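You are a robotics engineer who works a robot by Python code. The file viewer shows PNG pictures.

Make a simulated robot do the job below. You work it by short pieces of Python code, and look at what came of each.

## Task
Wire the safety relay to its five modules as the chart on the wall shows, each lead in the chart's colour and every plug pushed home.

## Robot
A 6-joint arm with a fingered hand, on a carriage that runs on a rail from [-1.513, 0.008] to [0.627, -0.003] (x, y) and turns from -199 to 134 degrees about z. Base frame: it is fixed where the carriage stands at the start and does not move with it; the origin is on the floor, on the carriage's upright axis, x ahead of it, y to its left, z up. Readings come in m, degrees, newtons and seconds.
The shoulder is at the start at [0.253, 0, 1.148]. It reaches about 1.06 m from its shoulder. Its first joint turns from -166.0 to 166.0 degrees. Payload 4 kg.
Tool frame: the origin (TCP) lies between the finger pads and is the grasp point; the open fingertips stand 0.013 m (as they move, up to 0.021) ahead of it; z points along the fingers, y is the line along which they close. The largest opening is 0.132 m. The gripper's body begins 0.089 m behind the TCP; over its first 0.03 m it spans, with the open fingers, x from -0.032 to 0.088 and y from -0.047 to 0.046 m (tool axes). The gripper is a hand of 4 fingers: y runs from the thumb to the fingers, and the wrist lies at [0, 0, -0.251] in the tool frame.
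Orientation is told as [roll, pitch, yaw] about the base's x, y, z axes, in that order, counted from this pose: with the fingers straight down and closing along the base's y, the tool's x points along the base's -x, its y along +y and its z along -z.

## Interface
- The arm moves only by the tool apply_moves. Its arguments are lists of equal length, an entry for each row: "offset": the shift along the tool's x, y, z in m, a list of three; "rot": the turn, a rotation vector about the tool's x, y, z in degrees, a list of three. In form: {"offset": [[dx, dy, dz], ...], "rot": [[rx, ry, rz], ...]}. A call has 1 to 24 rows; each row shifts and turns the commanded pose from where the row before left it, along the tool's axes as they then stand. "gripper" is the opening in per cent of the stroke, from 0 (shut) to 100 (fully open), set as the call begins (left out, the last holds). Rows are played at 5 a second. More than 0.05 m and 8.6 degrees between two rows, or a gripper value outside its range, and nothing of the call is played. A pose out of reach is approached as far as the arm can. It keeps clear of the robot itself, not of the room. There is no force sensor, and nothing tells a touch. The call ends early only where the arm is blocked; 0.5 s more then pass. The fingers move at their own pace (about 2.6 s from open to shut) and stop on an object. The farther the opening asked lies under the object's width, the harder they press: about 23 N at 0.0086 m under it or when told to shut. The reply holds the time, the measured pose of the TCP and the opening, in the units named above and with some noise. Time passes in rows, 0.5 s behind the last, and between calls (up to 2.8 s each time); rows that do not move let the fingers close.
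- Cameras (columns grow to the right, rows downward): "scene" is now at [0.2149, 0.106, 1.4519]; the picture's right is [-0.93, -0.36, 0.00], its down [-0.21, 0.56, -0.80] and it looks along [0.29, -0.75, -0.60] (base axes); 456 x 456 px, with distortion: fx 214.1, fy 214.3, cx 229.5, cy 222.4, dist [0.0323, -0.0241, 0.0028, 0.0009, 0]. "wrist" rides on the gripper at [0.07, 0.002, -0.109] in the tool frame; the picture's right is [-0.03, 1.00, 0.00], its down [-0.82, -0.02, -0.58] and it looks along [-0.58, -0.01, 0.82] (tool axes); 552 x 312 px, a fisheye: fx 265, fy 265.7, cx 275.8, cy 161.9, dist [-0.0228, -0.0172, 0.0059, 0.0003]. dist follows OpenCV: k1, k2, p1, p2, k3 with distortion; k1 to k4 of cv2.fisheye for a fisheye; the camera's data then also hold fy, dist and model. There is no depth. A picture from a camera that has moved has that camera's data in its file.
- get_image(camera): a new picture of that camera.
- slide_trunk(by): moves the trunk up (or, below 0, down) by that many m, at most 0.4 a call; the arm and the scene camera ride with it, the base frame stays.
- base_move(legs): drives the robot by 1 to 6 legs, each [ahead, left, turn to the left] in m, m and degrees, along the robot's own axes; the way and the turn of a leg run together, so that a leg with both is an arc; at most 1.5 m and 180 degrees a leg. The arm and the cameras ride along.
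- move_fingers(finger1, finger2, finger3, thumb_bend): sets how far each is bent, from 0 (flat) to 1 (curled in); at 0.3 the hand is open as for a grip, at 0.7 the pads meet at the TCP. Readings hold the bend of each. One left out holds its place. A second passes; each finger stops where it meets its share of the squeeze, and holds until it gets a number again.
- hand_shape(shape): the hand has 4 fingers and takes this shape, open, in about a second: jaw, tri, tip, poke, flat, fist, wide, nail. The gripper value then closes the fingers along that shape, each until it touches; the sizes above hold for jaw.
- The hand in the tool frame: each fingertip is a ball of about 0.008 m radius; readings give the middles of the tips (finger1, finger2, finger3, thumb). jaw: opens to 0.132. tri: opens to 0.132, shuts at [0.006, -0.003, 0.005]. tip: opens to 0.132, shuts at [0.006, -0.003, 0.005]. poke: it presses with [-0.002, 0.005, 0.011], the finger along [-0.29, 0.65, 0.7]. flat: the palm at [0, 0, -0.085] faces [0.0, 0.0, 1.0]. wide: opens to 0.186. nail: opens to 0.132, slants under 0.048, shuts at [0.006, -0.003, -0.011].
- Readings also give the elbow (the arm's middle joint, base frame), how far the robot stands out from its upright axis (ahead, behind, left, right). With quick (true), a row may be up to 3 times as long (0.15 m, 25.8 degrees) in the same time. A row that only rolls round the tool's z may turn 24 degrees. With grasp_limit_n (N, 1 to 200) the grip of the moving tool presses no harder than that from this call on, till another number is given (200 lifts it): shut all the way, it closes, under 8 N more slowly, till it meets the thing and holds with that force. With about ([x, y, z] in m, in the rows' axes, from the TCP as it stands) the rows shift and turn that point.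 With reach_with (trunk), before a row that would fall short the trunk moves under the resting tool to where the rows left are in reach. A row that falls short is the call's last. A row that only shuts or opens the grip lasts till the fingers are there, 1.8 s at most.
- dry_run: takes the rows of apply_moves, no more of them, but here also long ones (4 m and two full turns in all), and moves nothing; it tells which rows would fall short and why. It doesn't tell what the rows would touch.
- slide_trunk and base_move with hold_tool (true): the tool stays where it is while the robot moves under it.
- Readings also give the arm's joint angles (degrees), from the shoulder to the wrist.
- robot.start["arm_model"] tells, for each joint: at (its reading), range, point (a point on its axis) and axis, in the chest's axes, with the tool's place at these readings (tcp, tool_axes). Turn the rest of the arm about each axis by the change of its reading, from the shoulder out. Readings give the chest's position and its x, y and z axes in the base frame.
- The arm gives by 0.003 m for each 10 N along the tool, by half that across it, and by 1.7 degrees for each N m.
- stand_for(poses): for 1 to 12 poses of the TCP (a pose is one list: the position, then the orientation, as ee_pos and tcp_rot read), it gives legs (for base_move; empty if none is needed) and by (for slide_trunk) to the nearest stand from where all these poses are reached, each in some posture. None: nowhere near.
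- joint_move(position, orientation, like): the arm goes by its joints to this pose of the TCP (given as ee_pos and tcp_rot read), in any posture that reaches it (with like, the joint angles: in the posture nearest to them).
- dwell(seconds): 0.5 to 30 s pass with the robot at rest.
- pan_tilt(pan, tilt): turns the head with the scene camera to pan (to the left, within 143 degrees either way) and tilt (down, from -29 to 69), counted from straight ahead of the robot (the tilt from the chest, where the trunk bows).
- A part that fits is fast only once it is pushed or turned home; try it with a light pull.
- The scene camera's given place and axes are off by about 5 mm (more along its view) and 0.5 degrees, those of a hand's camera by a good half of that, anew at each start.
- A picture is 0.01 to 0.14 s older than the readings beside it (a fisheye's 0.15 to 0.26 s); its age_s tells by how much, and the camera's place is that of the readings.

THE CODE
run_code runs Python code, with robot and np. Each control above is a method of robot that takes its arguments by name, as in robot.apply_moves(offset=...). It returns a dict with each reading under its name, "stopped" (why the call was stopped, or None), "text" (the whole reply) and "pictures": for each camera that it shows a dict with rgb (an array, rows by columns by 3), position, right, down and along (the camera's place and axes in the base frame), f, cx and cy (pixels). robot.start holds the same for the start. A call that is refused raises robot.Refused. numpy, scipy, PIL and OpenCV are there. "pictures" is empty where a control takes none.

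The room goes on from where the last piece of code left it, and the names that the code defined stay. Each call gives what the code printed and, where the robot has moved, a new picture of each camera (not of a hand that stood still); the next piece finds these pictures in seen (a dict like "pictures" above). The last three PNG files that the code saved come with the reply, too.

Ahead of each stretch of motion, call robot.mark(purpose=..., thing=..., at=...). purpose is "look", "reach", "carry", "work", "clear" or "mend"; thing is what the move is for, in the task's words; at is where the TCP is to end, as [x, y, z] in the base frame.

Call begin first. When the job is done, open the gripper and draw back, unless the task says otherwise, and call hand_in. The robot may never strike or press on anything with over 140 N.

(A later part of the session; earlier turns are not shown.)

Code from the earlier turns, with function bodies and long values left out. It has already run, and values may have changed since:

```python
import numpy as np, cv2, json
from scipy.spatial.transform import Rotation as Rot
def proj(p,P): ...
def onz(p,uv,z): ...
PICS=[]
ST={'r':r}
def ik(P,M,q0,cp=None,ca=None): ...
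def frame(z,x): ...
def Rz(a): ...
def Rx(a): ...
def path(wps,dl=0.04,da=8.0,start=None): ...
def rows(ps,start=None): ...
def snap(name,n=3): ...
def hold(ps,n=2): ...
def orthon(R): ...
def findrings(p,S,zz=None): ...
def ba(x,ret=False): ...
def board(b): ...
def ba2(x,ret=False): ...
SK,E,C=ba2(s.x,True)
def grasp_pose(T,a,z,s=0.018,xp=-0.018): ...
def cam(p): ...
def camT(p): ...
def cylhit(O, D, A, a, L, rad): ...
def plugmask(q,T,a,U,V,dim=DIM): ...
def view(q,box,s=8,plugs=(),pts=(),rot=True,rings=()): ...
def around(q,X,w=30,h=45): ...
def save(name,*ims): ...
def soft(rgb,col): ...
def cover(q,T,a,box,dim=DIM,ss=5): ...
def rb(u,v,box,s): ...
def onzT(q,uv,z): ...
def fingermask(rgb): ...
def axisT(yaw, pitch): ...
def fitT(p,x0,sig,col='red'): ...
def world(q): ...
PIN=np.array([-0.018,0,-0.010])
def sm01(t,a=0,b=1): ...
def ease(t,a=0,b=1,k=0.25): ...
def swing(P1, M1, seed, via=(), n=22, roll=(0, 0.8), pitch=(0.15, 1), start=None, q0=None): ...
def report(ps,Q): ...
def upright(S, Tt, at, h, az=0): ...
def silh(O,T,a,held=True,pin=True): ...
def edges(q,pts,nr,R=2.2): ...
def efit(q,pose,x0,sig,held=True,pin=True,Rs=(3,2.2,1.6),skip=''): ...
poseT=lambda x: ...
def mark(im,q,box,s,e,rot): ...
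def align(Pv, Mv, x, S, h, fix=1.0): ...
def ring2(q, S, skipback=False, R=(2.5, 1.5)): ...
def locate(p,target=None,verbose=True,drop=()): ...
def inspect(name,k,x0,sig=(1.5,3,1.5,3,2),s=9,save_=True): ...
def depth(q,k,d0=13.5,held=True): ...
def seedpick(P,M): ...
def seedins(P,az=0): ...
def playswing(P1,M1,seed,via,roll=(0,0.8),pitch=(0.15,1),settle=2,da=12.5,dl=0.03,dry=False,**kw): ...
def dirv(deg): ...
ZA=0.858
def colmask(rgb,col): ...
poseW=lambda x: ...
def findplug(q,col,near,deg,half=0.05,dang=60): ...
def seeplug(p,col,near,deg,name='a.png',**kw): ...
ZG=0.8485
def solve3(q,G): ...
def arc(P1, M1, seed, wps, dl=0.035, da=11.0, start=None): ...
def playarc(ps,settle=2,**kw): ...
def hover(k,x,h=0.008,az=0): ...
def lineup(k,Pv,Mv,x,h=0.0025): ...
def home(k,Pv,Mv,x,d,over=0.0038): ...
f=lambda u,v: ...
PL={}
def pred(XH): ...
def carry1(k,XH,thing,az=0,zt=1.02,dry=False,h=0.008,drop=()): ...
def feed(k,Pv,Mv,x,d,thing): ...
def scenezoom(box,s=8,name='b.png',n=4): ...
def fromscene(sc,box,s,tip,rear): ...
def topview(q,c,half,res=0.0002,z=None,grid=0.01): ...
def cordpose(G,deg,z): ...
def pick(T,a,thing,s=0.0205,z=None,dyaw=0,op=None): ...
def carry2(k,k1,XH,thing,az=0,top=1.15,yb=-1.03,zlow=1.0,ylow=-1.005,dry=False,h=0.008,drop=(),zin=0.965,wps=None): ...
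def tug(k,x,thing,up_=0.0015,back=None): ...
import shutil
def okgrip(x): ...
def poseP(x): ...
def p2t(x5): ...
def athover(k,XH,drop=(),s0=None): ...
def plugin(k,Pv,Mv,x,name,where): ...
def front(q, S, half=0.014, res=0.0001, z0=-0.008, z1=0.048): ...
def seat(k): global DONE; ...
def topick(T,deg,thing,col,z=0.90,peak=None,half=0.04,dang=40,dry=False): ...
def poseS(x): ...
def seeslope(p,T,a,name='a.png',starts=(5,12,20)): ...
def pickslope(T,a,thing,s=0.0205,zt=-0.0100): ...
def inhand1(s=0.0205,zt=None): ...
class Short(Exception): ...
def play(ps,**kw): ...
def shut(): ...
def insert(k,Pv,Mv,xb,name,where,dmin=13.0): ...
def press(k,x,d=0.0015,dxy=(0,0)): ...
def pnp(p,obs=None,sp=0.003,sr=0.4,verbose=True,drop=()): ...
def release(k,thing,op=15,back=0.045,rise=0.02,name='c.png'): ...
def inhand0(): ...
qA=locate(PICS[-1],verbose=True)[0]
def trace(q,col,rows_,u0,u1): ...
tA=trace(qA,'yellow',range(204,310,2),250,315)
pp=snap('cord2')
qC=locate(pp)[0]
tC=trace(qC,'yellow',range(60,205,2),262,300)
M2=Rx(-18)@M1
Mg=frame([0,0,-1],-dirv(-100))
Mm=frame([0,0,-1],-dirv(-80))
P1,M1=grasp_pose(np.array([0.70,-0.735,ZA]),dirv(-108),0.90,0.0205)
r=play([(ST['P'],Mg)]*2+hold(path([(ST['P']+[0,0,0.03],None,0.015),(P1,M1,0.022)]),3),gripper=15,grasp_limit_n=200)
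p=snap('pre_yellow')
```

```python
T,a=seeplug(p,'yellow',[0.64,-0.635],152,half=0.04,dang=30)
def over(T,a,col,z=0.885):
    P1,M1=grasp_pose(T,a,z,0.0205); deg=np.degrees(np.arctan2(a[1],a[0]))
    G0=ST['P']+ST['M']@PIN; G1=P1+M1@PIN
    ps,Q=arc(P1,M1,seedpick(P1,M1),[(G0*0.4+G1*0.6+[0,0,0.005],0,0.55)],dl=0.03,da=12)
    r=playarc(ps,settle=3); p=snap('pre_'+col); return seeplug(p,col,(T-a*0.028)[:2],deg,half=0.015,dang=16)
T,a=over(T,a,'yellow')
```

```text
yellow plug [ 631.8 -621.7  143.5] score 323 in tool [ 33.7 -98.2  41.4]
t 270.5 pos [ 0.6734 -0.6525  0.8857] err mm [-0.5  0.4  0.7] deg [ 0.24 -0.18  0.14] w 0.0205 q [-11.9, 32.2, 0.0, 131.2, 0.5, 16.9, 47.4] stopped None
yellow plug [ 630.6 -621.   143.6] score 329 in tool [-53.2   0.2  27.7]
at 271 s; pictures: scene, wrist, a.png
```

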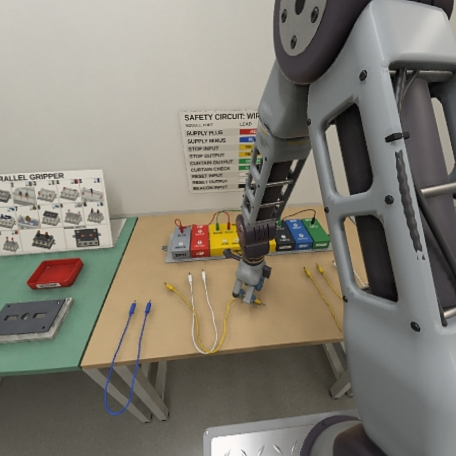

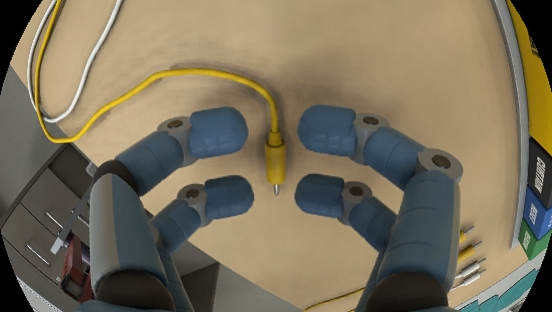

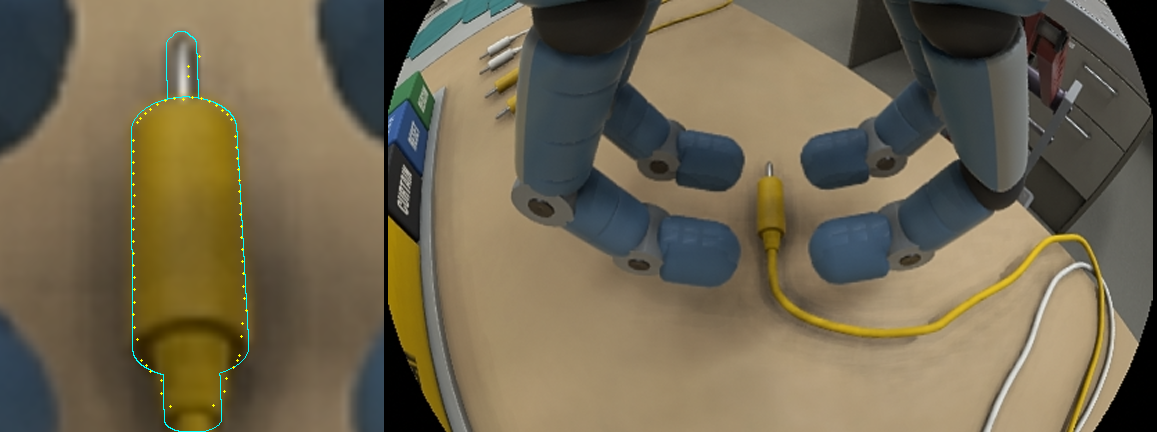

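```python
def pick(T,a,thing,s=0.0205,z=None,dyaw=0,op=None,side=0.0):
    z=ZG if z is None else z; p=PICS[-1]
    G=T-a*(0.014+s); a2=Rz(dyaw)@a
    P,M=grasp_pose(G+a2*(0.014+s),a2,z,s,-0.018); P[:2]+=(ST['P']-p['P'])[:2]*0.5+M[:2,1]*(side-0.0005)
    robot.mark(purpose="reach",thing=thing,at=P.tolist())
    Pa=P+[0,0,0.016]; Pb=P+[0,0,0.004]; kw={} if op is None else dict(gripper=op)
    r=play(path([(Pa,M,0.012),(Pb,M,0.006),(P,M,0.002)])+[(P,M)],**kw); print(r['fingertips'])
    if r['ee_pos'][2]-P[2]>0.0024: snap('blocked'); raise Short('hand stopped high')
    shut(); return inhand1(s)
def okgrip(x):
    t=np.array(ST['r']['fingertips']); return 0.0205<t[1,1]-t[2,1]<0.0255 and -57<x[0]<-48 and abs(x[3])<6 and x[2]<-7 and t[0,1]-t[3,1]>0.0098
XH=pick(T,a,"the first yellow lead's plug",s=0.019,z=0.8482); shutil.copy('a.png','c.png'); print(okgrip(XH))
if okgrip(XH): Pv,Mv,x=carry1('stopB',XH,"the yellow lead's plug, to STOP INPUT",az=0,zt=1.06)
```

```text
t 272.2 pos [ 0.6697 -0.6522  0.8487] err mm [-2.5 -1.1  0.5] deg [ 0.24 -0.18  0.03] w 0.0205 q [-11.7, 37.5, 0.0, 131.0, 0.7, 11.8, 46.9] stopped None
[[0.0186, 0.0179, -0.0113], [-0.018, 0.0186, -0.0111], [-0.0178, -0.0184, -0.0115], [0.0181, -0.0183, -0.0105]]
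t 273.9 pos [ 0.6697 -0.65    0.8483] err mm [-2.5  1.1  0.1] deg [ 0.1  -0.2   0.03] w 0.0005 q [-11.7, 37.4, 0.0, 131.1, 0.8, 11.7, 46.9] stopped None
[[0.018, 0.0043, -0.0107], [-0.0182, 0.0101, -0.0106], [-0.0179, -0.0112, -0.0103], [0.0181, -0.0067, -0.0091]]
in hand [-52.33  -0.1   -7.75   1.19   0.58] at pinch [34.34 -0.81 -8.1 ] score 38.9
True
t 278.1 pos [ 0.8185 -0.9423  0.9616] err mm [-2.1  0.1 -0.1] deg [ 0.12 -0.13  0.1 ] w 0.0002 q [-28.0, 59.7, 0.0, 110.5, 27.9, -80.6, 85.4] stopped None
[[0.018, 0.0043, -0.0107], [-0.0183, 0.0093, -0.0117], [-0.0187, -0.0111, -0.0115], [0.0194, -0.0066, -0.0098]]
rings ['stopB', 'rB3', 'rB4', 'rF2', 'rF3'] worst px 0.1
in hand [-52.16  -1.02  -9.02  -0.01  -3.06] at pinch [34.21 -1.02 -7.2 ] score 28.2
tip - socket mm [-3.16  1.62  8.47] lean [-0.1  3.7]
at 278 s; pictures: scene, wrist, c.png, a.png
```

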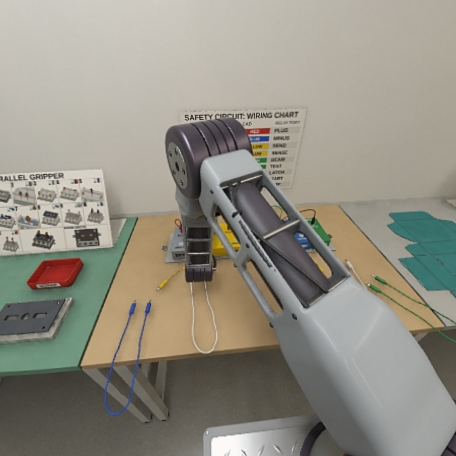

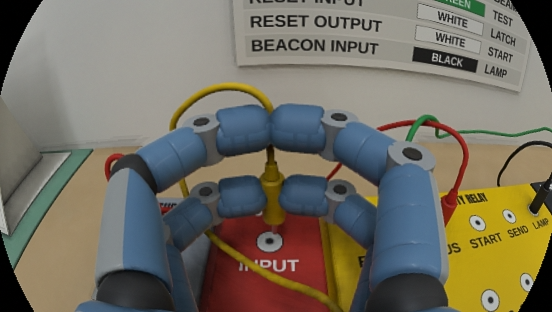

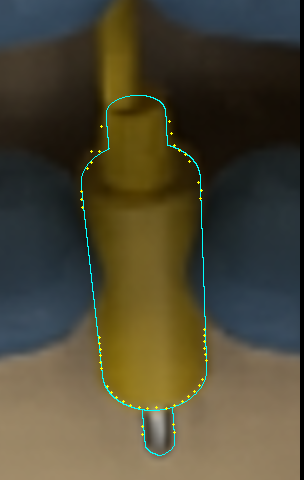

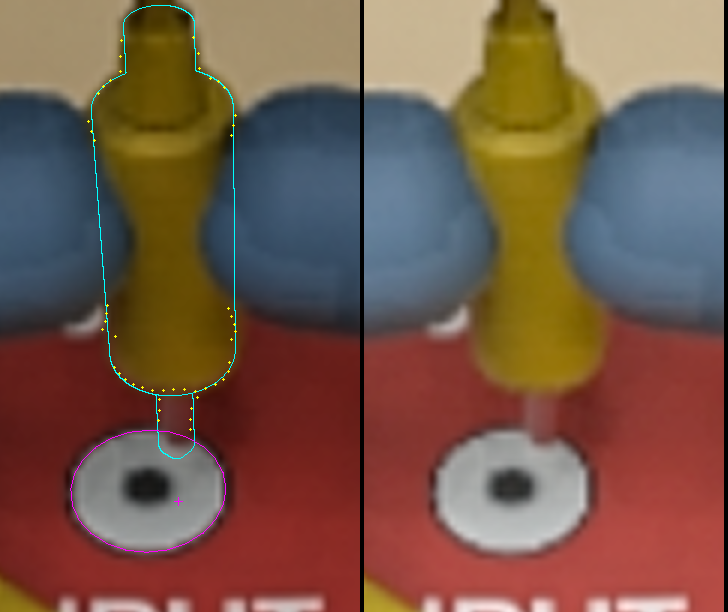

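```python
x[2]=-8.3; x[4]=-1.5
ok=plugin('stopB',Pv,Mv,x,'yellow',"STOP INPUT")
```

```text
tip - socket mm [-3.16  0.5   8.46] lean deg [-0.1  2.1]
t 279.2 pos [ 0.823  -0.9412  0.9566] err mm [-0.7 -0.2  0.1] deg [-0.05  0.23  0.1 ] w 0.0002 q [-28.6, 61.6, 0.0, 109.3, 28.2, -83.5, 85.4] stopped None
rings ['stopB', 'rB3', 'rB4', 'rF2'] worst px 0.1
in hand [-52.15  -1.06  -7.68  -0.04  -1.64]
tip - socket mm [ 0.88 -0.68  3.26]
tip - socket mm [ 0.88 -0.68  3.26] lean deg [-0.3  0. ]
t 280.9 pos [ 0.8203 -0.9394  0.9471] err mm [-2.5  0.9  0.8] deg [-0.15  0.17  0.1 ] w 0.0002 q [-28.5, 62.7, 0.0, 108.8, 28.1, -84.2, 85.8] stopped None
[[0.018, 0.0043, -0.0107], [-0.0183, 0.0093, -0.0117], [-0.0187, -0.0111, -0.0115], [0.0194, -0.0066, -0.0098]]
rings ['stopB', 'rB3', 'rB4', 'rF2'] worst px 0.1
in hand [-52.23  -1.42  -7.07  -0.6   -0.53]
tip - socket mm [ 0.62 -0.63 -5.03] lean [ 0.3 -1.3] | unslipped [ 0.25 -0.01 -4.97]
depth 4.67 hand z 0.9489
t 282.8 pos [ 0.8207 -0.94    0.9375] err mm [-1.9  0.3  5.2] deg [-0.07 -0.03  0.  ] w 0.0002 q [-28.5, 64.1, 0.0, 107.9, 28.0, -84.5, 86.2] stopped None
[[0.018, 0.0043, -0.0107], [-0.018, 0.0087, -0.011], [-0.0187, -0.0111, -0.0115], [0.0194, -0.0066, -0.0098]]
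rings ['stopB', 'rB3', 'rB4', 'rF1', 'rF2'] worst px 0.1
in hand [-51.86  -0.67  -7.15   0.55  -1.54]
tip - socket mm [ -0.12  -0.98 -15.31] lean [-0.6 -0.1] | unslipped [  0.26  -0.45 -15.62]
depth 14.26 hand z 0.9382
t 283.7 pos [ 0.8207 -0.9401  0.9375] err mm [-1.9  0.2  6.7] deg [ 0.03 -0.01  0.1 ] w 0.0002 q [-28.5, 64.1, 0.0, 107.9, 28.0, -84.4, 86.2] stopped None
rings ['stopB', 'rB3', 'rB4', 'rF1', 'rF2'] worst px 0.1
in hand [-51.9   -0.56  -7.1    0.67  -1.49]
tip - socket mm [ -0.19  -1.07 -15.43] lean [-0.8 -0.1] | unslipped [  0.3  -0.5 -15.7]
depth 14.29 hand z 0.9381
t 284.5 pos [ 0.8207 -0.9401  0.9377] err mm [-1.9  0.2  0.6] deg [0.24 0.03 0.2 ] w 0.0002 q [-28.5, 63.9, 0.0, 108.1, 28.0, -84.3, 86.2] stopped None
t 286.1 pos [ 0.8211 -0.9393  0.9388] err mm [-1.5  1.  -0.1] deg [0.24 0.07 0.  ] w 0.0002 q [-28.5, 63.7, 0.0, 108.4, 28.1, -84.4, 86.2] stopped None
[[0.0181, 0.0064, -0.009], [-0.018, 0.0098, -0.0112], [-0.0183, -0.0121, -0.0108], [0.0183, -0.0079, -0.0093]]
rings ['stopB', 'rB3', 'rB4', 'rF1', 'rF2'] worst px 0.1
after pull: depth 13.81 hand z 0.9398
RESULT stopB 14.29 13.81
at 286 s; pictures: scene, wrist, a.png, b.png
```

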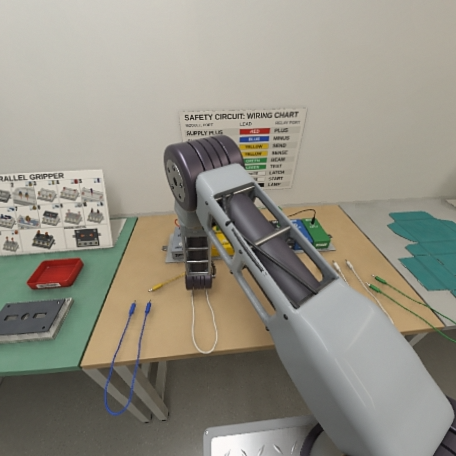

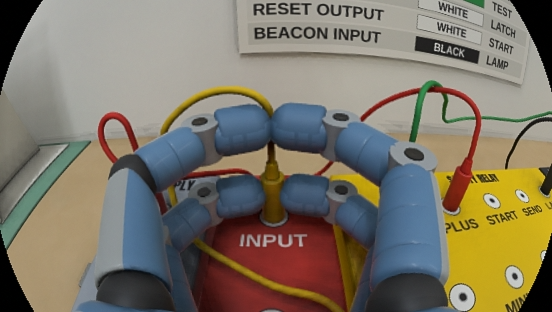

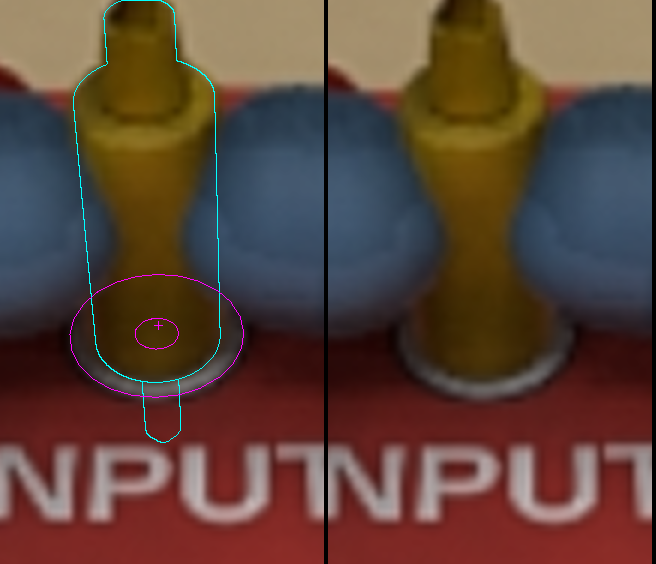

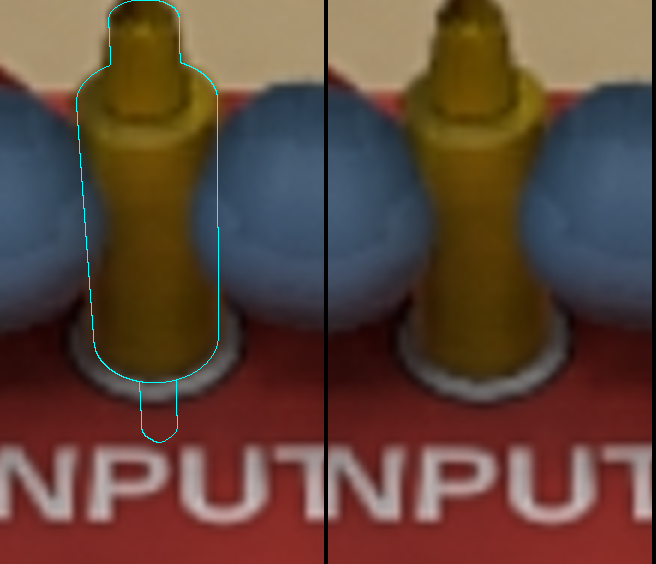

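```python
release('stopB',"the yellow plug in STOP INPUT")
sc=scenezoom((125,260,195,330),7,'b.png')
T,deg=fromscene(sc,(0,0),1,(147.5,291.5),(162.5,282.5))
T,a=topick(T,deg,"the first yellow lead's second plug",'yellow',half=0.025,z=0.90)
```

```text
t 288.9 pos [ 0.8204 -0.8937  0.9597] err mm [-2.2  1.6  0.8] deg [0.14 0.04 0.1 ] w 0.0192 q [-31.3, 59.9, 0.0, 116.7, 30.7, -88.5, 88.2] stopped None
stopB by foot [13.21  0.19  0.01] by shoulder [14.58  0.33  0.09] elev 40.1
[ 0.9922 -0.7052  0.858 ] 35.330668463850465 0.05191648530025049
Traceback (most recent call last):
  File "code99", line 5, in <module>
    T,a=topick(T,deg,"the first yellow lead's second plug",'yellow',half=0.025,z=0.90)
        ~~~~~~^^^^^^^^^^^^^^^^^^^^^^^^^^^^^^^^^^^^^^^^^^^^^^^^^^^^^^^^^^^^^^^^^^^^^^^^
  File "code81", line 8, in topick
    ps,Q=arc(P1,M1,seedpick(P1,M1),[(Ga,60,0.12),(Gb,15,0.65)],dl=0.04,da=13)
         ~~~^^^^^^^^^^^^^^^^^^^^^^^^^^^^^^^^^^^^^^^^^^^^^^^^^^^^^^^^^^^^^^^^^
  File "code42", line 10, in arc
    qa,_=ik(P0,M0,ST['r']['joint angles']); qb,e=ik(P1,M1,seed); assert e<1e-4,(qb,e)
                                                                        ^^^^^^
AssertionError: (array([ -38.6662,   45.2559,    0.    ,   95.7868,   -4.4732,   38.7628, -172.    ]), np.float64(0.058099847445703574))
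at 289 s; pictures: scene, wrist, c.png, b.png
```

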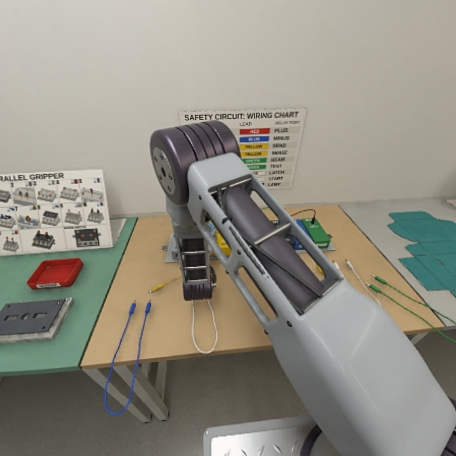

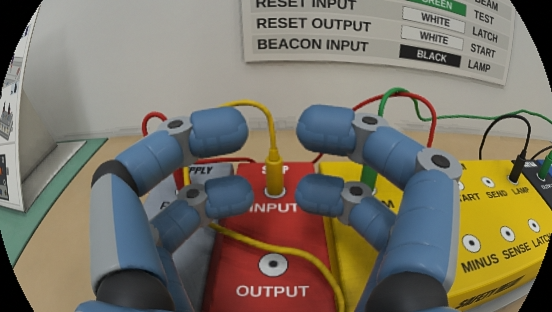

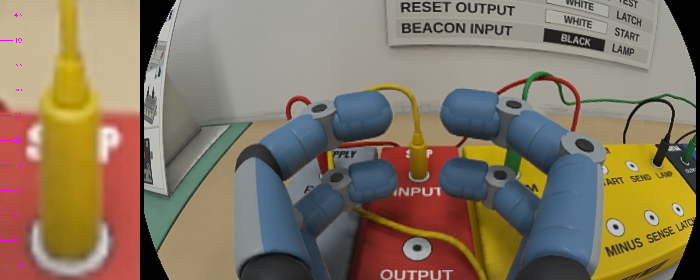

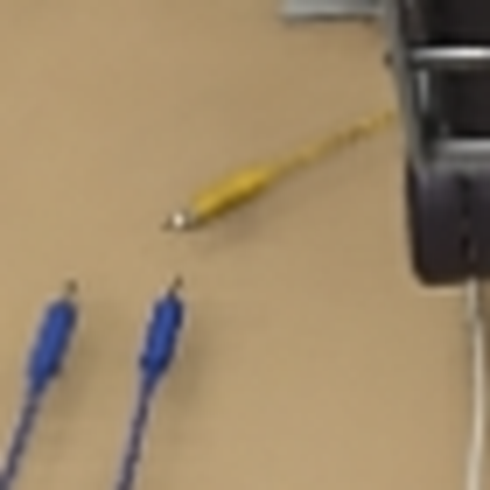

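```python
def seedpick(P,M):
    j1=-np.degrees(np.arctan2(P[0]-0.5916,-(P[1]+0.256))); a_=-M[:,0]; az=np.degrees(np.arctan2(a_[1],a_[0]))+90
    j7=(-90-j1-az+180)%360-180; return [j1,35,0,120,0,25,j7]
for dg in (44,46,48,50):
    P1,M1=grasp_pose(T,dirv(dg),0.895,0.0205); print(dg,ik(P1,M1,[-38,45,0,95,0,38,165]))
G=T-dirv(deg)*0.0345
T,a=topick(G+dirv(49)*0.0345,49,"the first yellow lead's second plug",'yellow',half=0.025,z=0.895,dang=32)
```

```text
44 (array([-37.1648,  46.6066,   0.    ,  93.7175,   0.5701,  39.6703, 172.    ]), np.float64(0.007546303163508466))
46 (array([-37.364 ,  46.7855,   0.    ,  93.3151,   0.0023,  39.8969, 170.8599]), np.float64(7.186420251649433e-09))
48 (array([-37.3943,  46.9625,   0.    ,  92.9192,   0.0023,  40.1158, 168.8902]), np.float64(1.072778062175429e-12))
50 (array([-37.4303,  47.1391,   0.    ,  92.5245,   0.0023,  40.3339, 166.9263]), np.float64(4.09186699485788e-08))
t 292.1 pos [ 0.9514 -0.7377  0.896 ] err mm [-0.9  1.   1. ] deg [ 0.22 -0.06  0.  ] w 0.0192 q [-37.2, 46.0, 0.0, 94.9, 0.3, 39.3, 167.4] stopped None
yellow plug [ 988.1 -705.5   28.1] score 327 in tool [-48.3  -6.6  38.2]
at 292 s; pictures: scene, wrist, a.png
```

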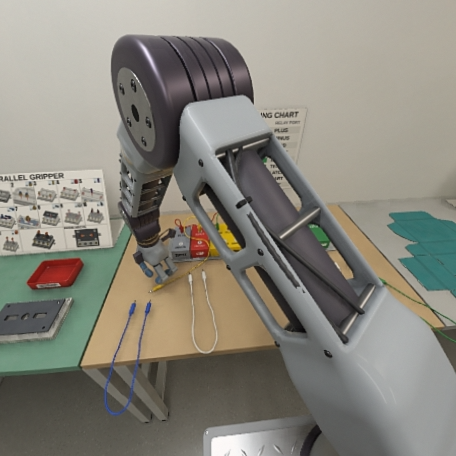

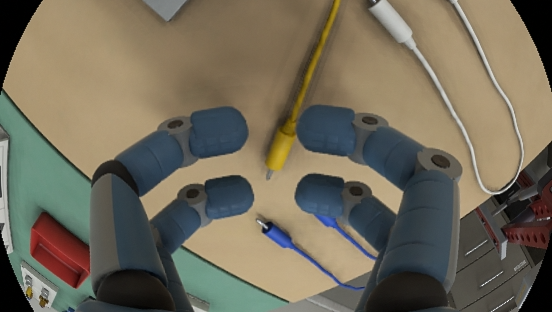

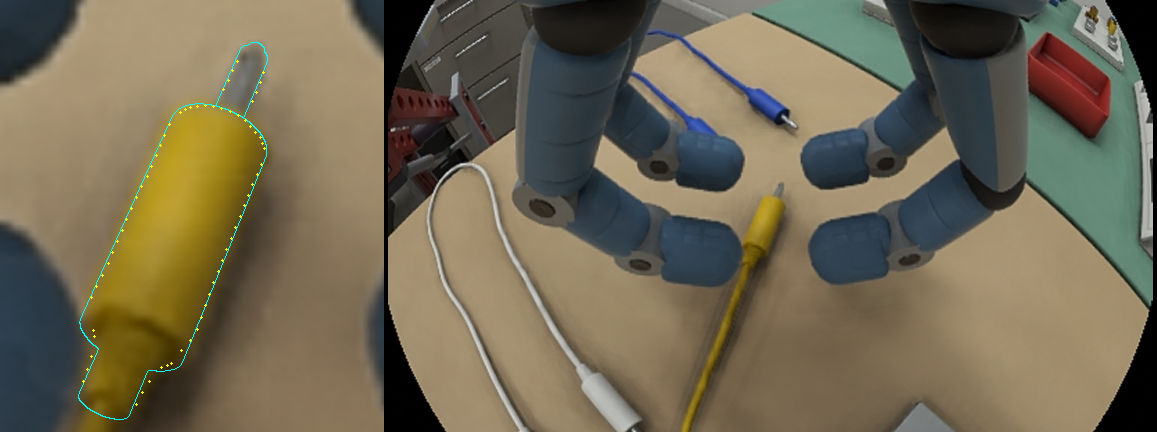

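```python
dg=26.5; G=T-a*0.0345; P1,M1=grasp_pose(G+dirv(dg)*0.0345,dirv(dg),0.885,0.0205); qb,e=ik(P1,M1,[-38,45,0,95,0,38,-165]); print(qb,e)
qa,_=ik(ST['P'],ST['M'],ST['r']['joint angles']); n=19
ps=[world(qa+(qb-qa)*ease(i/n,k=0.15)) for i in range(1,n+1)]; ps[-1]=(P1,M1); o,ro=rows(ps); print(np.linalg.norm(ro,axis=1).max())
robot.mark(purpose="reach",thing="the first yellow lead's second plug",at=[P1[0],P1[1],ZG])
r=play(hold(ps,4),quick=True); p=snap('pre_yellow'); T,a=seeplug(p,'yellow',(T-a*0.028)[:2],28,half=0.015,dang=16)
```

```text
[ -37.0254   45.9441    0.       97.3885    0.0018   36.665  -169.9726] 1.1597292382282304e-08
20.897833009746773
t 296.7 pos [ 0.9401 -0.7293  0.8861] err mm [-1.5  0.4  1.1] deg [ 0.31  0.04 -0.1 ] w 0.0192 q [-36.8, 45.7, 0.0, 97.7, 0.3, 36.9, -170.4] stopped None
yellow plug [ 988.  -706.1   27.9] score 330 in tool [-53.2  -0.7  28.2]
at 297 s; pictures: scene, wrist, a.png
```

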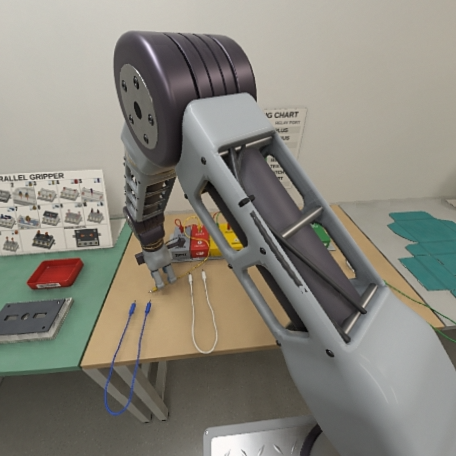

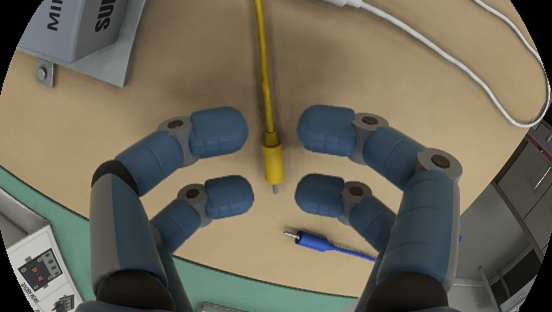

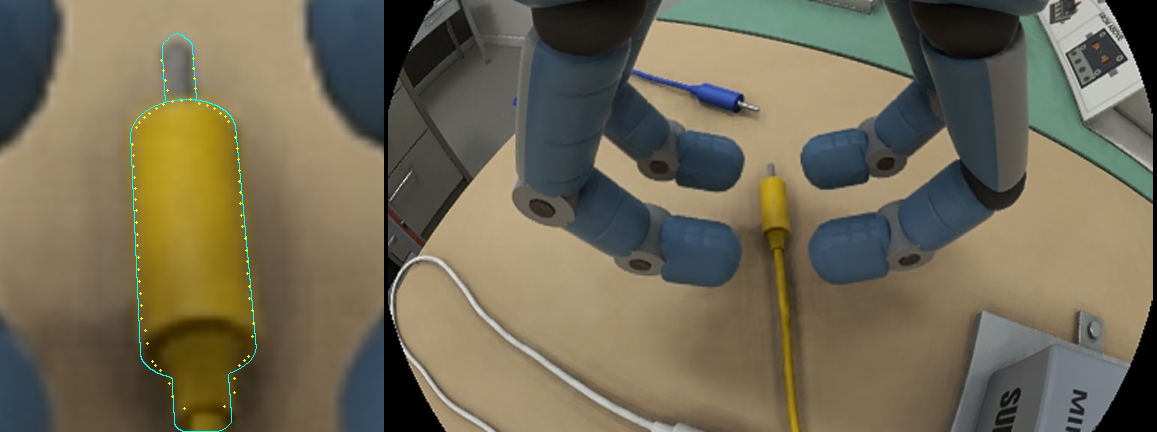

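```python
XH=pick(T,a,"the first yellow lead's second plug",z=0.8482,dyaw=-1); shutil.copy('a.png','c.png'); print(okgrip(XH))
G0=ST['P']+ST['M']@PIN
if okgrip(XH):
    Pv,Mv,x=carry2('rB4','stopB',XH,"the yellow lead's second plug, to the relay's SEND",az=-12,wps=[(G0+[0,0,0.035],0,0),([0.88,-0.76,1.08],0,0.45),([0.72,-0.90,1.18],15,0.95),([0.64,-1.04,1.12],48,1),([0.618,-1.01,1.045],70,1),([0.617,-0.937,1.0],88,1)])
```

```text
t 298.2 pos [ 0.9404 -0.7297  0.8481] err mm [-2.   1.4 -0.1] deg [ 0.27 -0.09  0.04] w 0.0192 q [-36.8, 49.6, 0.0, 97.0, 0.3, 33.6, -171.0] stopped None
[[0.0183, 0.0177, -0.0111], [-0.0178, 0.018, -0.0112], [-0.0177, -0.0185, -0.0108], [0.0177, -0.0178, -0.011]]
t 300.1 pos [ 0.9406 -0.7297  0.848 ] err mm [-1.8  1.4 -0.2] deg [ 0.27 -0.09  0.04] w 0.0 q [-36.8, 49.6, 0.0, 97.0, 0.4, 33.6, -171.0] stopped None
[[0.0182, 0.0056, -0.0106], [-0.0177, 0.0097, -0.0101], [-0.0175, -0.0123, -0.0108], [0.0183, -0.0078, -0.0089]]
in hand [-54.86  -0.72  -8.14  -0.57  -0.33] at pinch [36.86 -0.35 -7.93] score 37.9
True
rows 36 farthest from first plug 0.275
t 304.5 pos [ 0.8141 -0.8225  1.1454] err mm [-3.3  0.4  2. ] deg [ 0.42 -0.07 -0.06] w 0.0 q [-21.5, 24.9, 0.0, 90.1, 1.4, 56.7, 26.7] stopped None
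t 308.4 pos [ 0.6128 -0.9399  0.9642] err mm [-2.2  0.3 -0.2] deg [ 0.13  0.09 -0.2 ] w 0.0 q [-10.1, 58.3, 0.0, 118.2, 21.6, -87.0, 86.8] stopped None
[[0.0171, 0.0046, -0.0101], [-0.0177, 0.0097, -0.0101], [-0.0179, -0.0114, -0.0111], [0.0182, -0.0072, -0.0099]]
rings ['rB3', 'rB4', 'resB', 'curF', 'resF'] worst px 0.1
in hand [-54.67  -0.74  -5.34  -2.07   4.84] at pinch [36.82  0.59 -8.45] score 20.8
tip - socket mm [-4.34 -2.09  9.33] lean [-1. -5.]
at 308 s; pictures: scene, wrist, c.png, a.png
```

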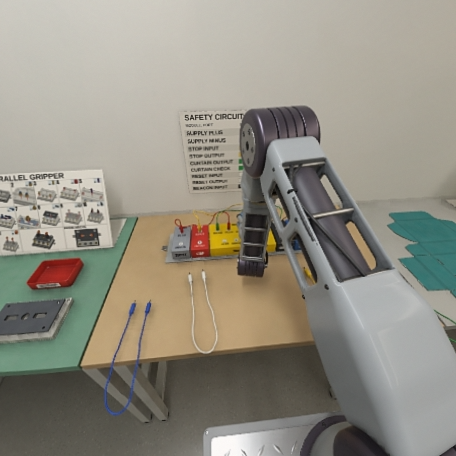

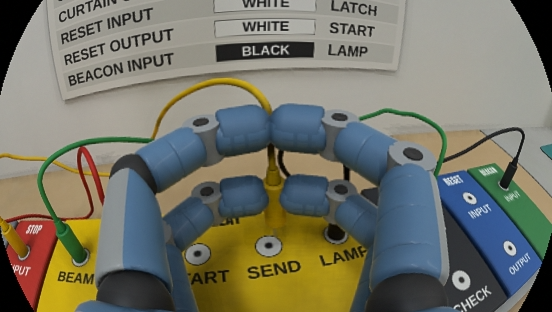

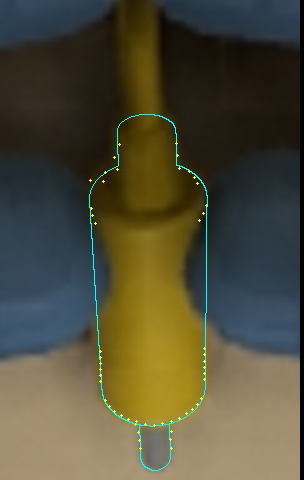

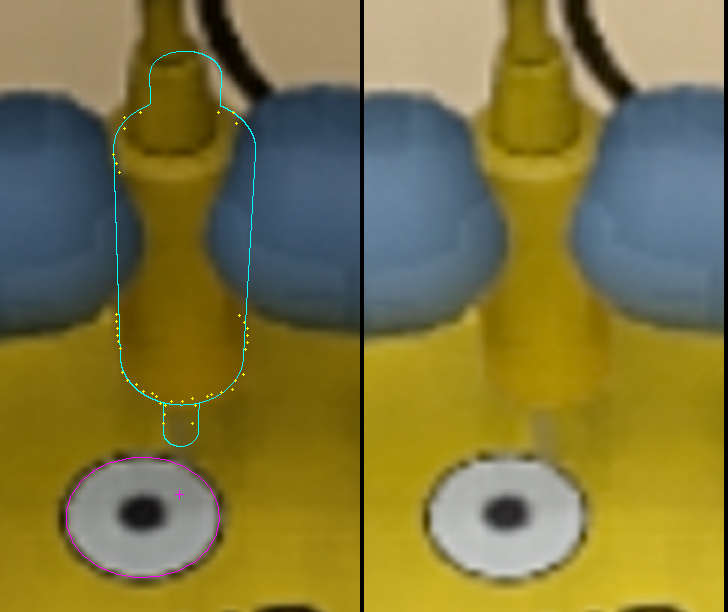

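```python
p=PICS[-1]; qT=camT(p); x,e=efit(qT,poseT,[XH[0],-0.3,XH[2],0.5,XH[4]],[.1,2,.6,3,1],skip='',Rs=(2.2,1.6)); print(x.round(2))
def contrast(q,lo=0.0):
    qb=dict(q); lab=cv2.cvtColor(q['rgb'],cv2.COLOR_RGB2LAB).astype(float); lab[...,1]=128+(lab[...,1]-128)*4; lab[...,2]=128+(lab[...,2]-170)*2
    qb['rgb']=cv2.cvtColor(np.clip(lab,0,255).astype(np.uint8),cv2.COLOR_LAB2RGB); return qb
box=(250,160,300,250); save('a.png',mark(view(qT,box,7,[poseT(x)],rot=False),qT,box,7,e,False),view(contrast(qT),box,7,[poseT(x)],rot=False),view(contrast(qT),box,7,rot=False))
```

```text
[-54.85  -0.09  -7.59   0.03  -0.56]
at 308 s; pictures: a.png
```

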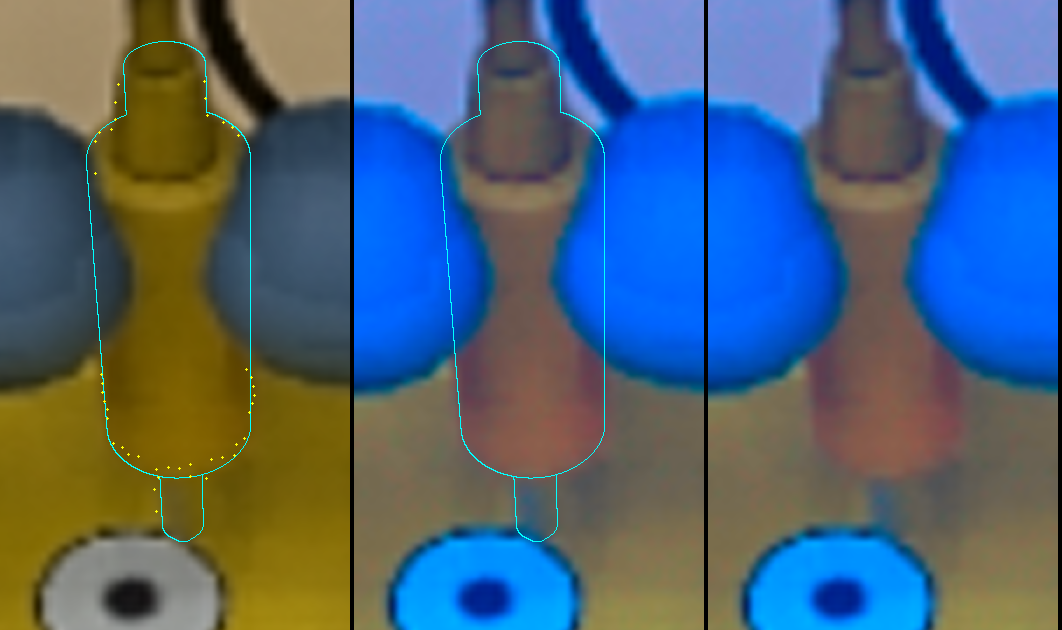

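```python
def lineup(k,Pv,Mv,x,h=0.003,sig=(.1,2,1,2,.8),bz=0.3):
    xb=x.copy(); xb[2]+=bz
    P1,M1=align(Pv,Mv,xb,SK[k],h); r=play(hold(path([(P1,M1,0.004)]),3))
    p=snap('near_'+k); q,Pv,Mv,obs=locate(p,k); x2,e=efit(camT(p),poseT,x,sig); x2[2]+=bz; print('in hand',x2.round(2))
    err=(Pv+Mv@(x2[:3]/1000)-SK[k]); print('tip - socket mm',(err*1000).round(2)); Tw=err+SK[k]; aw=Mv@axisT(*x2[3:])
    save('c.png',view(q,(250,200,300,260),6,[(Tw,aw)],rot=False,pts=[np.r_[Tw[:2],SK[k][2]]]),view(q,(250,200,300,260),6,rot=False))
    return Pv,Mv,x2,err,(k in obs)
x=np.array([-53.7,-0.55,-8.6,-0.2,-0.5])
Pv,Mv,xb,err,ok=lineup('rB4',Pv,Mv,x,sig=(.05,.3,.2,.3,.2))
```

```text
tip - socket mm [-3.88  0.85 10.29] lean deg [-1.8  0.6]
t 309.5 pos [ 0.6155 -0.94    0.9575] err mm [-1.8  0.5  0.4] deg [ 0.02  0.19 -0.09] w 0.0 q [-10.4, 59.3, 0.0, 117.6, 21.9, -87.7, 88.7] stopped None
rings ['rB3', 'rB4', 'resB', 'curF', 'resF'] worst px 0.1
in hand [-53.7   -0.23  -8.19  -0.2   -0.51]
tip - socket mm [-0.58 -0.05  4.11]
at 310 s; pictures: scene, wrist, c.png
```

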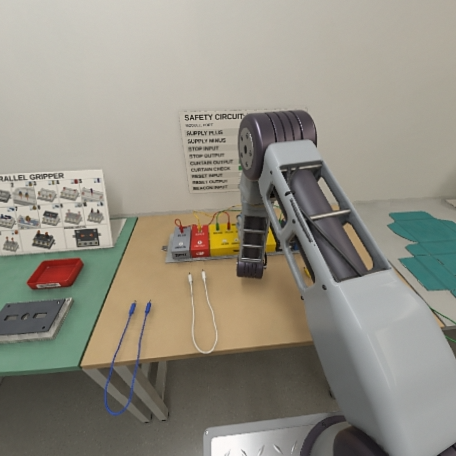

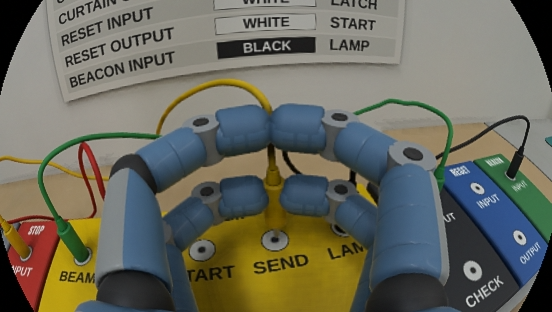

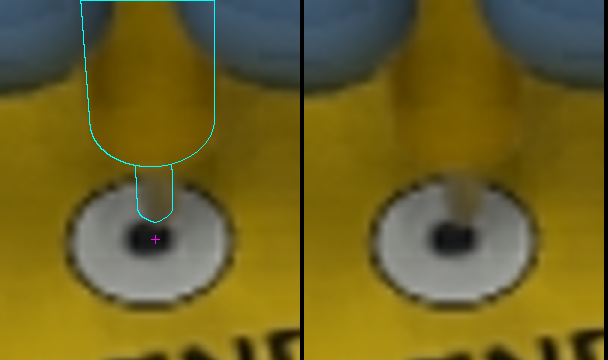

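```python
xb[1]+=0.15; xb[2]-=0.3
ok=insert('rB4',Pv,Mv,xb,'yellow',"the relay's SEND")
```

```text
tip - socket mm [-0.66  0.27  4.11] lean deg [-0.1 -0.1]
t 311.2 pos [ 0.6172 -0.9396  0.9485] err mm [-0.7  1.2  2.5] deg [ 0.04  0.22 -0.29] w 0.0 q [-10.5, 60.8, 0.0, 116.8, 22.0, -88.3, 88.8] stopped None
[[0.0171, 0.0046, -0.0101], [-0.0177, 0.0097, -0.0101], [-0.018, -0.0103, -0.0122], [0.0182, -0.0072, -0.0099]]
rings ['rB4', 'resB', 'curF', 'resF'] worst px 0.1
in hand [-53.71   0.13  -7.99   0.28   0.04]
tip - socket mm [ 0.46 -0.3  -6.2 ] lean [-0.8 -0.5] | unslipped [ 0.77  0.14 -6.19]
depth 6.13 hand z 0.9491
t 313.1 pos [ 0.6177 -0.9405  0.9392] err mm [0.3 0.4 6. ] deg [-0.2   0.22  0.01] w 0.0 q [-10.5, 62.1, 0.0, 116.1, 22.0, -88.9, 89.1] stopped None
[[0.0171, 0.0046, -0.0101], [-0.0177, 0.0097, -0.0101], [-0.018, -0.0103, -0.0122], [0.0182, -0.0072, -0.0099]]
rings ['rB4', 'resB', 'curF', 'resF'] worst px 0.1
in hand [-53.71   0.45  -7.86   0.75  -1.27]
tip - socket mm [ -0.29  -0.53 -14.24] lean [-0.9  0.7] | unslipped [  0.36  -0.03 -14.23]
depth 13.35 hand z 0.941
t 314.0 pos [ 0.6177 -0.9405  0.939 ] err mm [0.3 0.4 7.3] deg [-0.12  0.16  0.11] w 0.0 q [-10.5, 62.1, 0.0, 116.0, 21.9, -89.0, 89.1] stopped None
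rings ['rB4', 'resB', 'curF', 'resF'] worst px 0.1
in hand [-53.56   0.39  -7.98   0.51  -1.57]
tip - socket mm [ -0.21  -0.46 -14.47] lean [-0.6  1. ] | unslipped [  0.36  -0.06 -14.62]
depth 13.6 hand z 0.9406
t 314.8 pos [ 0.6176 -0.9402  0.9394] err mm [0.2 0.7 0.9] deg [0.21 0.12 0.01] w 0.0 q [-10.5, 61.8, 0.0, 116.3, 21.9, -88.6, 89.1] stopped None
t 316.2 pos [ 0.6151 -0.9395  0.9421] err mm [-2.3  1.4  1.8] deg [0.14 0.19 0.01] w 0.0 q [-10.4, 61.7, 0.0, 116.4, 21.9, -88.7, 89.0] stopped None
[[0.0178, 0.0059, -0.0089], [-0.0182, 0.011, -0.011], [-0.0184, -0.0122, -0.0113], [0.0179, -0.0084, -0.0099]]
rings ['rB4', 'resB', 'curF', 'resF'] worst px 0.1
after pull: depth 13.3 hand z 0.9419
RESULT rB4 13.6 13.3
at 316 s; pictures: scene, wrist, a.png, b.png
```

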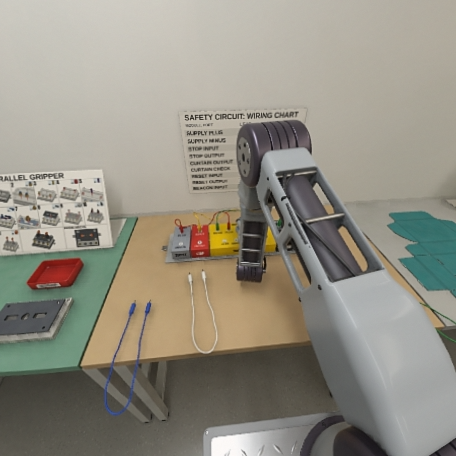

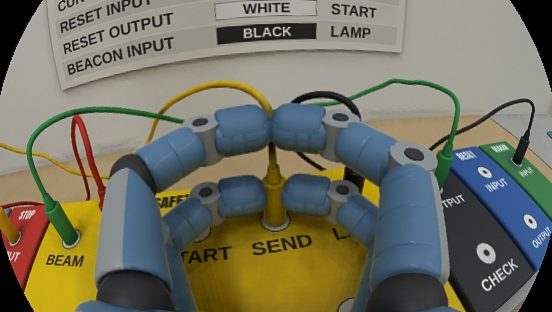

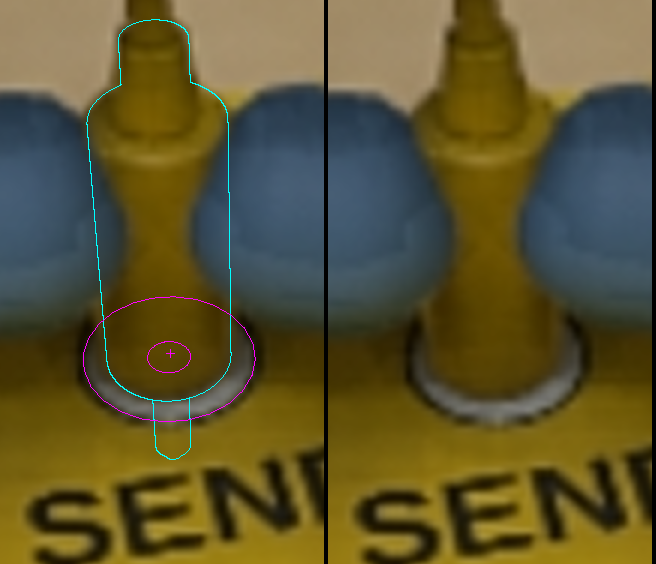

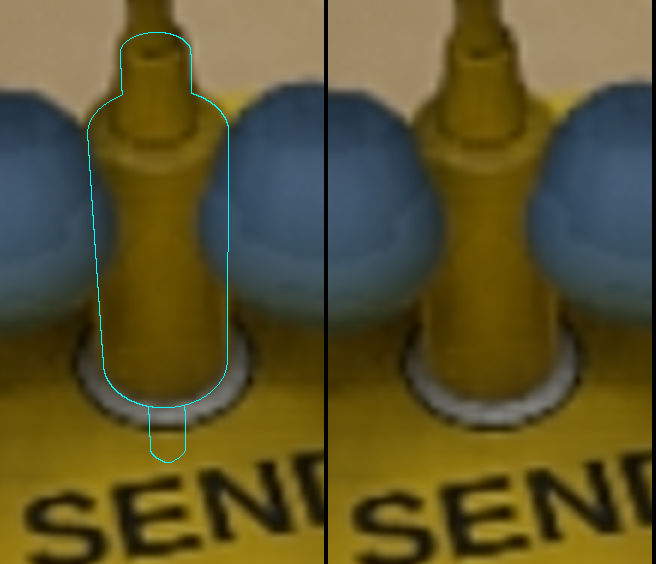

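```python
release('rB4',"the yellow plug in the relay's SEND")
T,a=topick(*PL['w2L'],"the first white lead's plug",'white',half=0.02,z=0.895)
```

```text
t 319.0 pos [ 0.6236 -0.896   0.9596] err mm [-3.2  0.9 -0.7] deg [0.11 0.14 0.01] w 0.0197 q [-12.7, 58.3, 0.0, 124.4, 24.3, -93.0, 90.9] stopped None
rB4 by foot [13.04  0.03 -0.41] by shoulder [14.64  0.09 -0.23] elev 41.9
t 324.2 pos [ 0.3383 -0.7194  0.8965] err mm [-3.   0.6  1.5] deg [ 0.2  -0.1   0.19] w 0.0197 q [28.1, 39.6, 0.0, 109.4, 0.0, 31.3, -117.7] stopped None
white plug [ 341.9 -770.5  -89.2] score 311 in tool [-51.2   4.3  38.3]
at 324 s; pictures: scene, wrist, c.png, a.png
```

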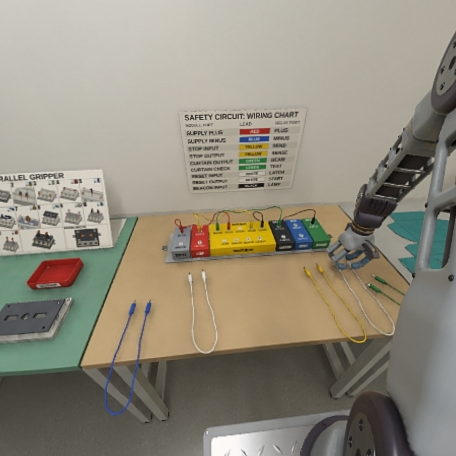

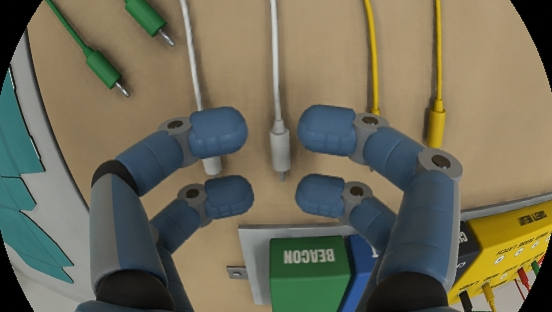

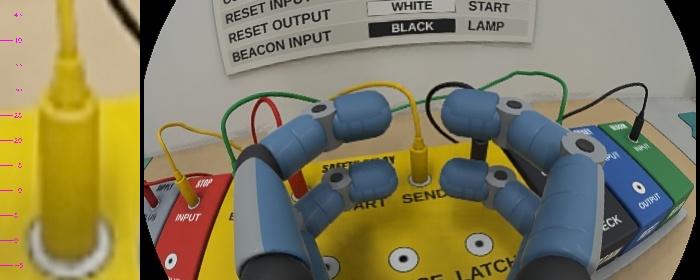

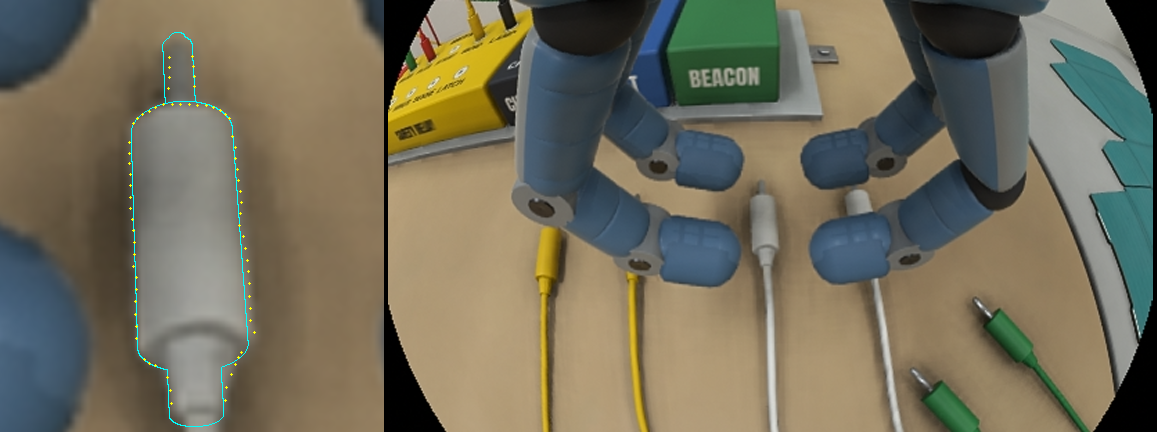

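```python
import re,ast
def resync(n=14):
    rng=np.random.default_rng(1); A=[];B=[]; tips=np.array(ST['r']['fingertips'])
    for i in range(n):
        w=rng.uniform(-0.16,0.16,3); w[2]=abs(w[2]); o=ST['M'].T@w
        t=robot.dry_run(offset=[o.tolist()],rot=[[0,0,0]])['text']; m=re.search(r'base frame\): (\[\[.*?\]\])',t)
        if m and 'every row is in reach' in t: B+=ast.literal_eval(m.group(1)); A+=list(tips+o)
    A=np.array(A);B=np.array(B); R_,_=Rot.align_vectors(B-B.mean(0),A-A.mean(0)); M=R_.as_matrix(); P=B.mean(0)-M@A.mean(0)
    print(len(A),'shift mm',((P-ST['P'])*1000).round(2),'deg',np.degrees(Rot.from_matrix(M@ST['M'].T).as_rotvec()).round(2),'rms',(np.std(B-(A@M.T+P))*1000).round(2)); return P,M
Pn,Mn=resync(24)
```

```text
96 shift mm [-2.52  0.82  1.17] deg [ 0.12 -0.    0.01] rms 0.42
at 324 s; pictures: scene, wrist
```

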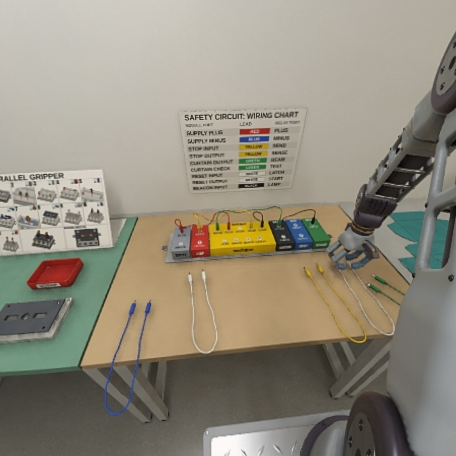

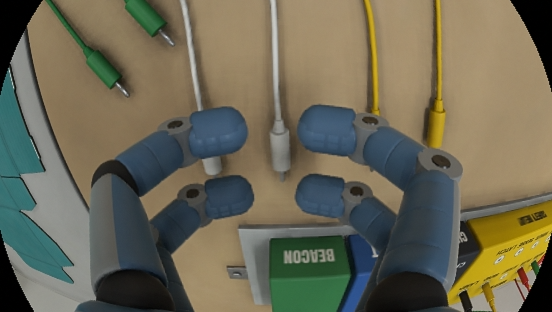

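```python
ST['P'],ST['M']=Pn,Mn; ZG=0.8486
XH=pick(T,a,"the first white lead's plug",op=13,side=0.001); shutil.copy('a.png','c.png'); print(okgrip(XH))
if okgrip(XH): Pv,Mv,x=carry1('resB',XH,"the white lead's plug, to RESET INPUT",az=0,zt=1.06)
```

```text
t 325.9 pos [ 0.3427 -0.719   0.8486] err mm [ 0.8 -1.1  0. ] deg [-0.1  -0.1   0.26] w 0.0172 q [27.8, 44.6, 0.0, 109.7, 0.1, 25.8, -119.4] stopped None
[[0.0186, 0.0164, -0.0111], [-0.0179, 0.0166, -0.0114], [-0.0183, -0.0157, -0.0105], [0.0186, -0.017, -0.0097]]
t 327.5 pos [ 0.3427 -0.719   0.8483] err mm [ 0.8 -1.1 -0.3] deg [-0.1  -0.1   0.26] w 0.0007 q [27.8, 44.6, 0.0, 109.7, 0.1, 25.7, -119.4] stopped None
[[0.0175, 0.0048, -0.0104], [-0.0171, 0.0102, -0.0114], [-0.0182, -0.0111, -0.011], [0.018, -0.0079, -0.0101]]
in hand [-51.39   1.46 -10.72   1.89  -2.57] at pinch [33.44  0.36 -9.23] score 37.1
True
t 330.9 pos [ 0.3991 -0.8435  1.0449] err mm [ 1.7 -0.3 -1.2] deg [-0.06 -0.21  0.21] w 0.0002 q [17.0, 26.5, 0.0, 107.2, -4.2, 24.5, 24.8] stopped None
t 333.9 pos [ 0.4305 -0.9398  0.9616] err mm [-1.  -0.2  0.3] deg [-0.03 -0.14 -0.1 ] w 0.0002 q [19.7, 60.7, 0.0, 114.5, -20.1, -88.2, 92.4] stopped None
[[0.0175, 0.0048, -0.0104], [-0.0173, 0.0107, -0.0123], [-0.0177, -0.0095, -0.0122], [0.0172, -0.0071, -0.0101]]
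rings ['rB3', 'resB', 'rF4'] worst px 0.0
in hand [-51.33   0.87 -10.77   1.35  -2.86] at pinch [33.38  0.09 -9.1 ] score 33.4
tip - socket mm [-0.9   0.75  8.61] lean [-0.6  0.2]
at 334 s; pictures: scene, wrist, c.png, a.png
```

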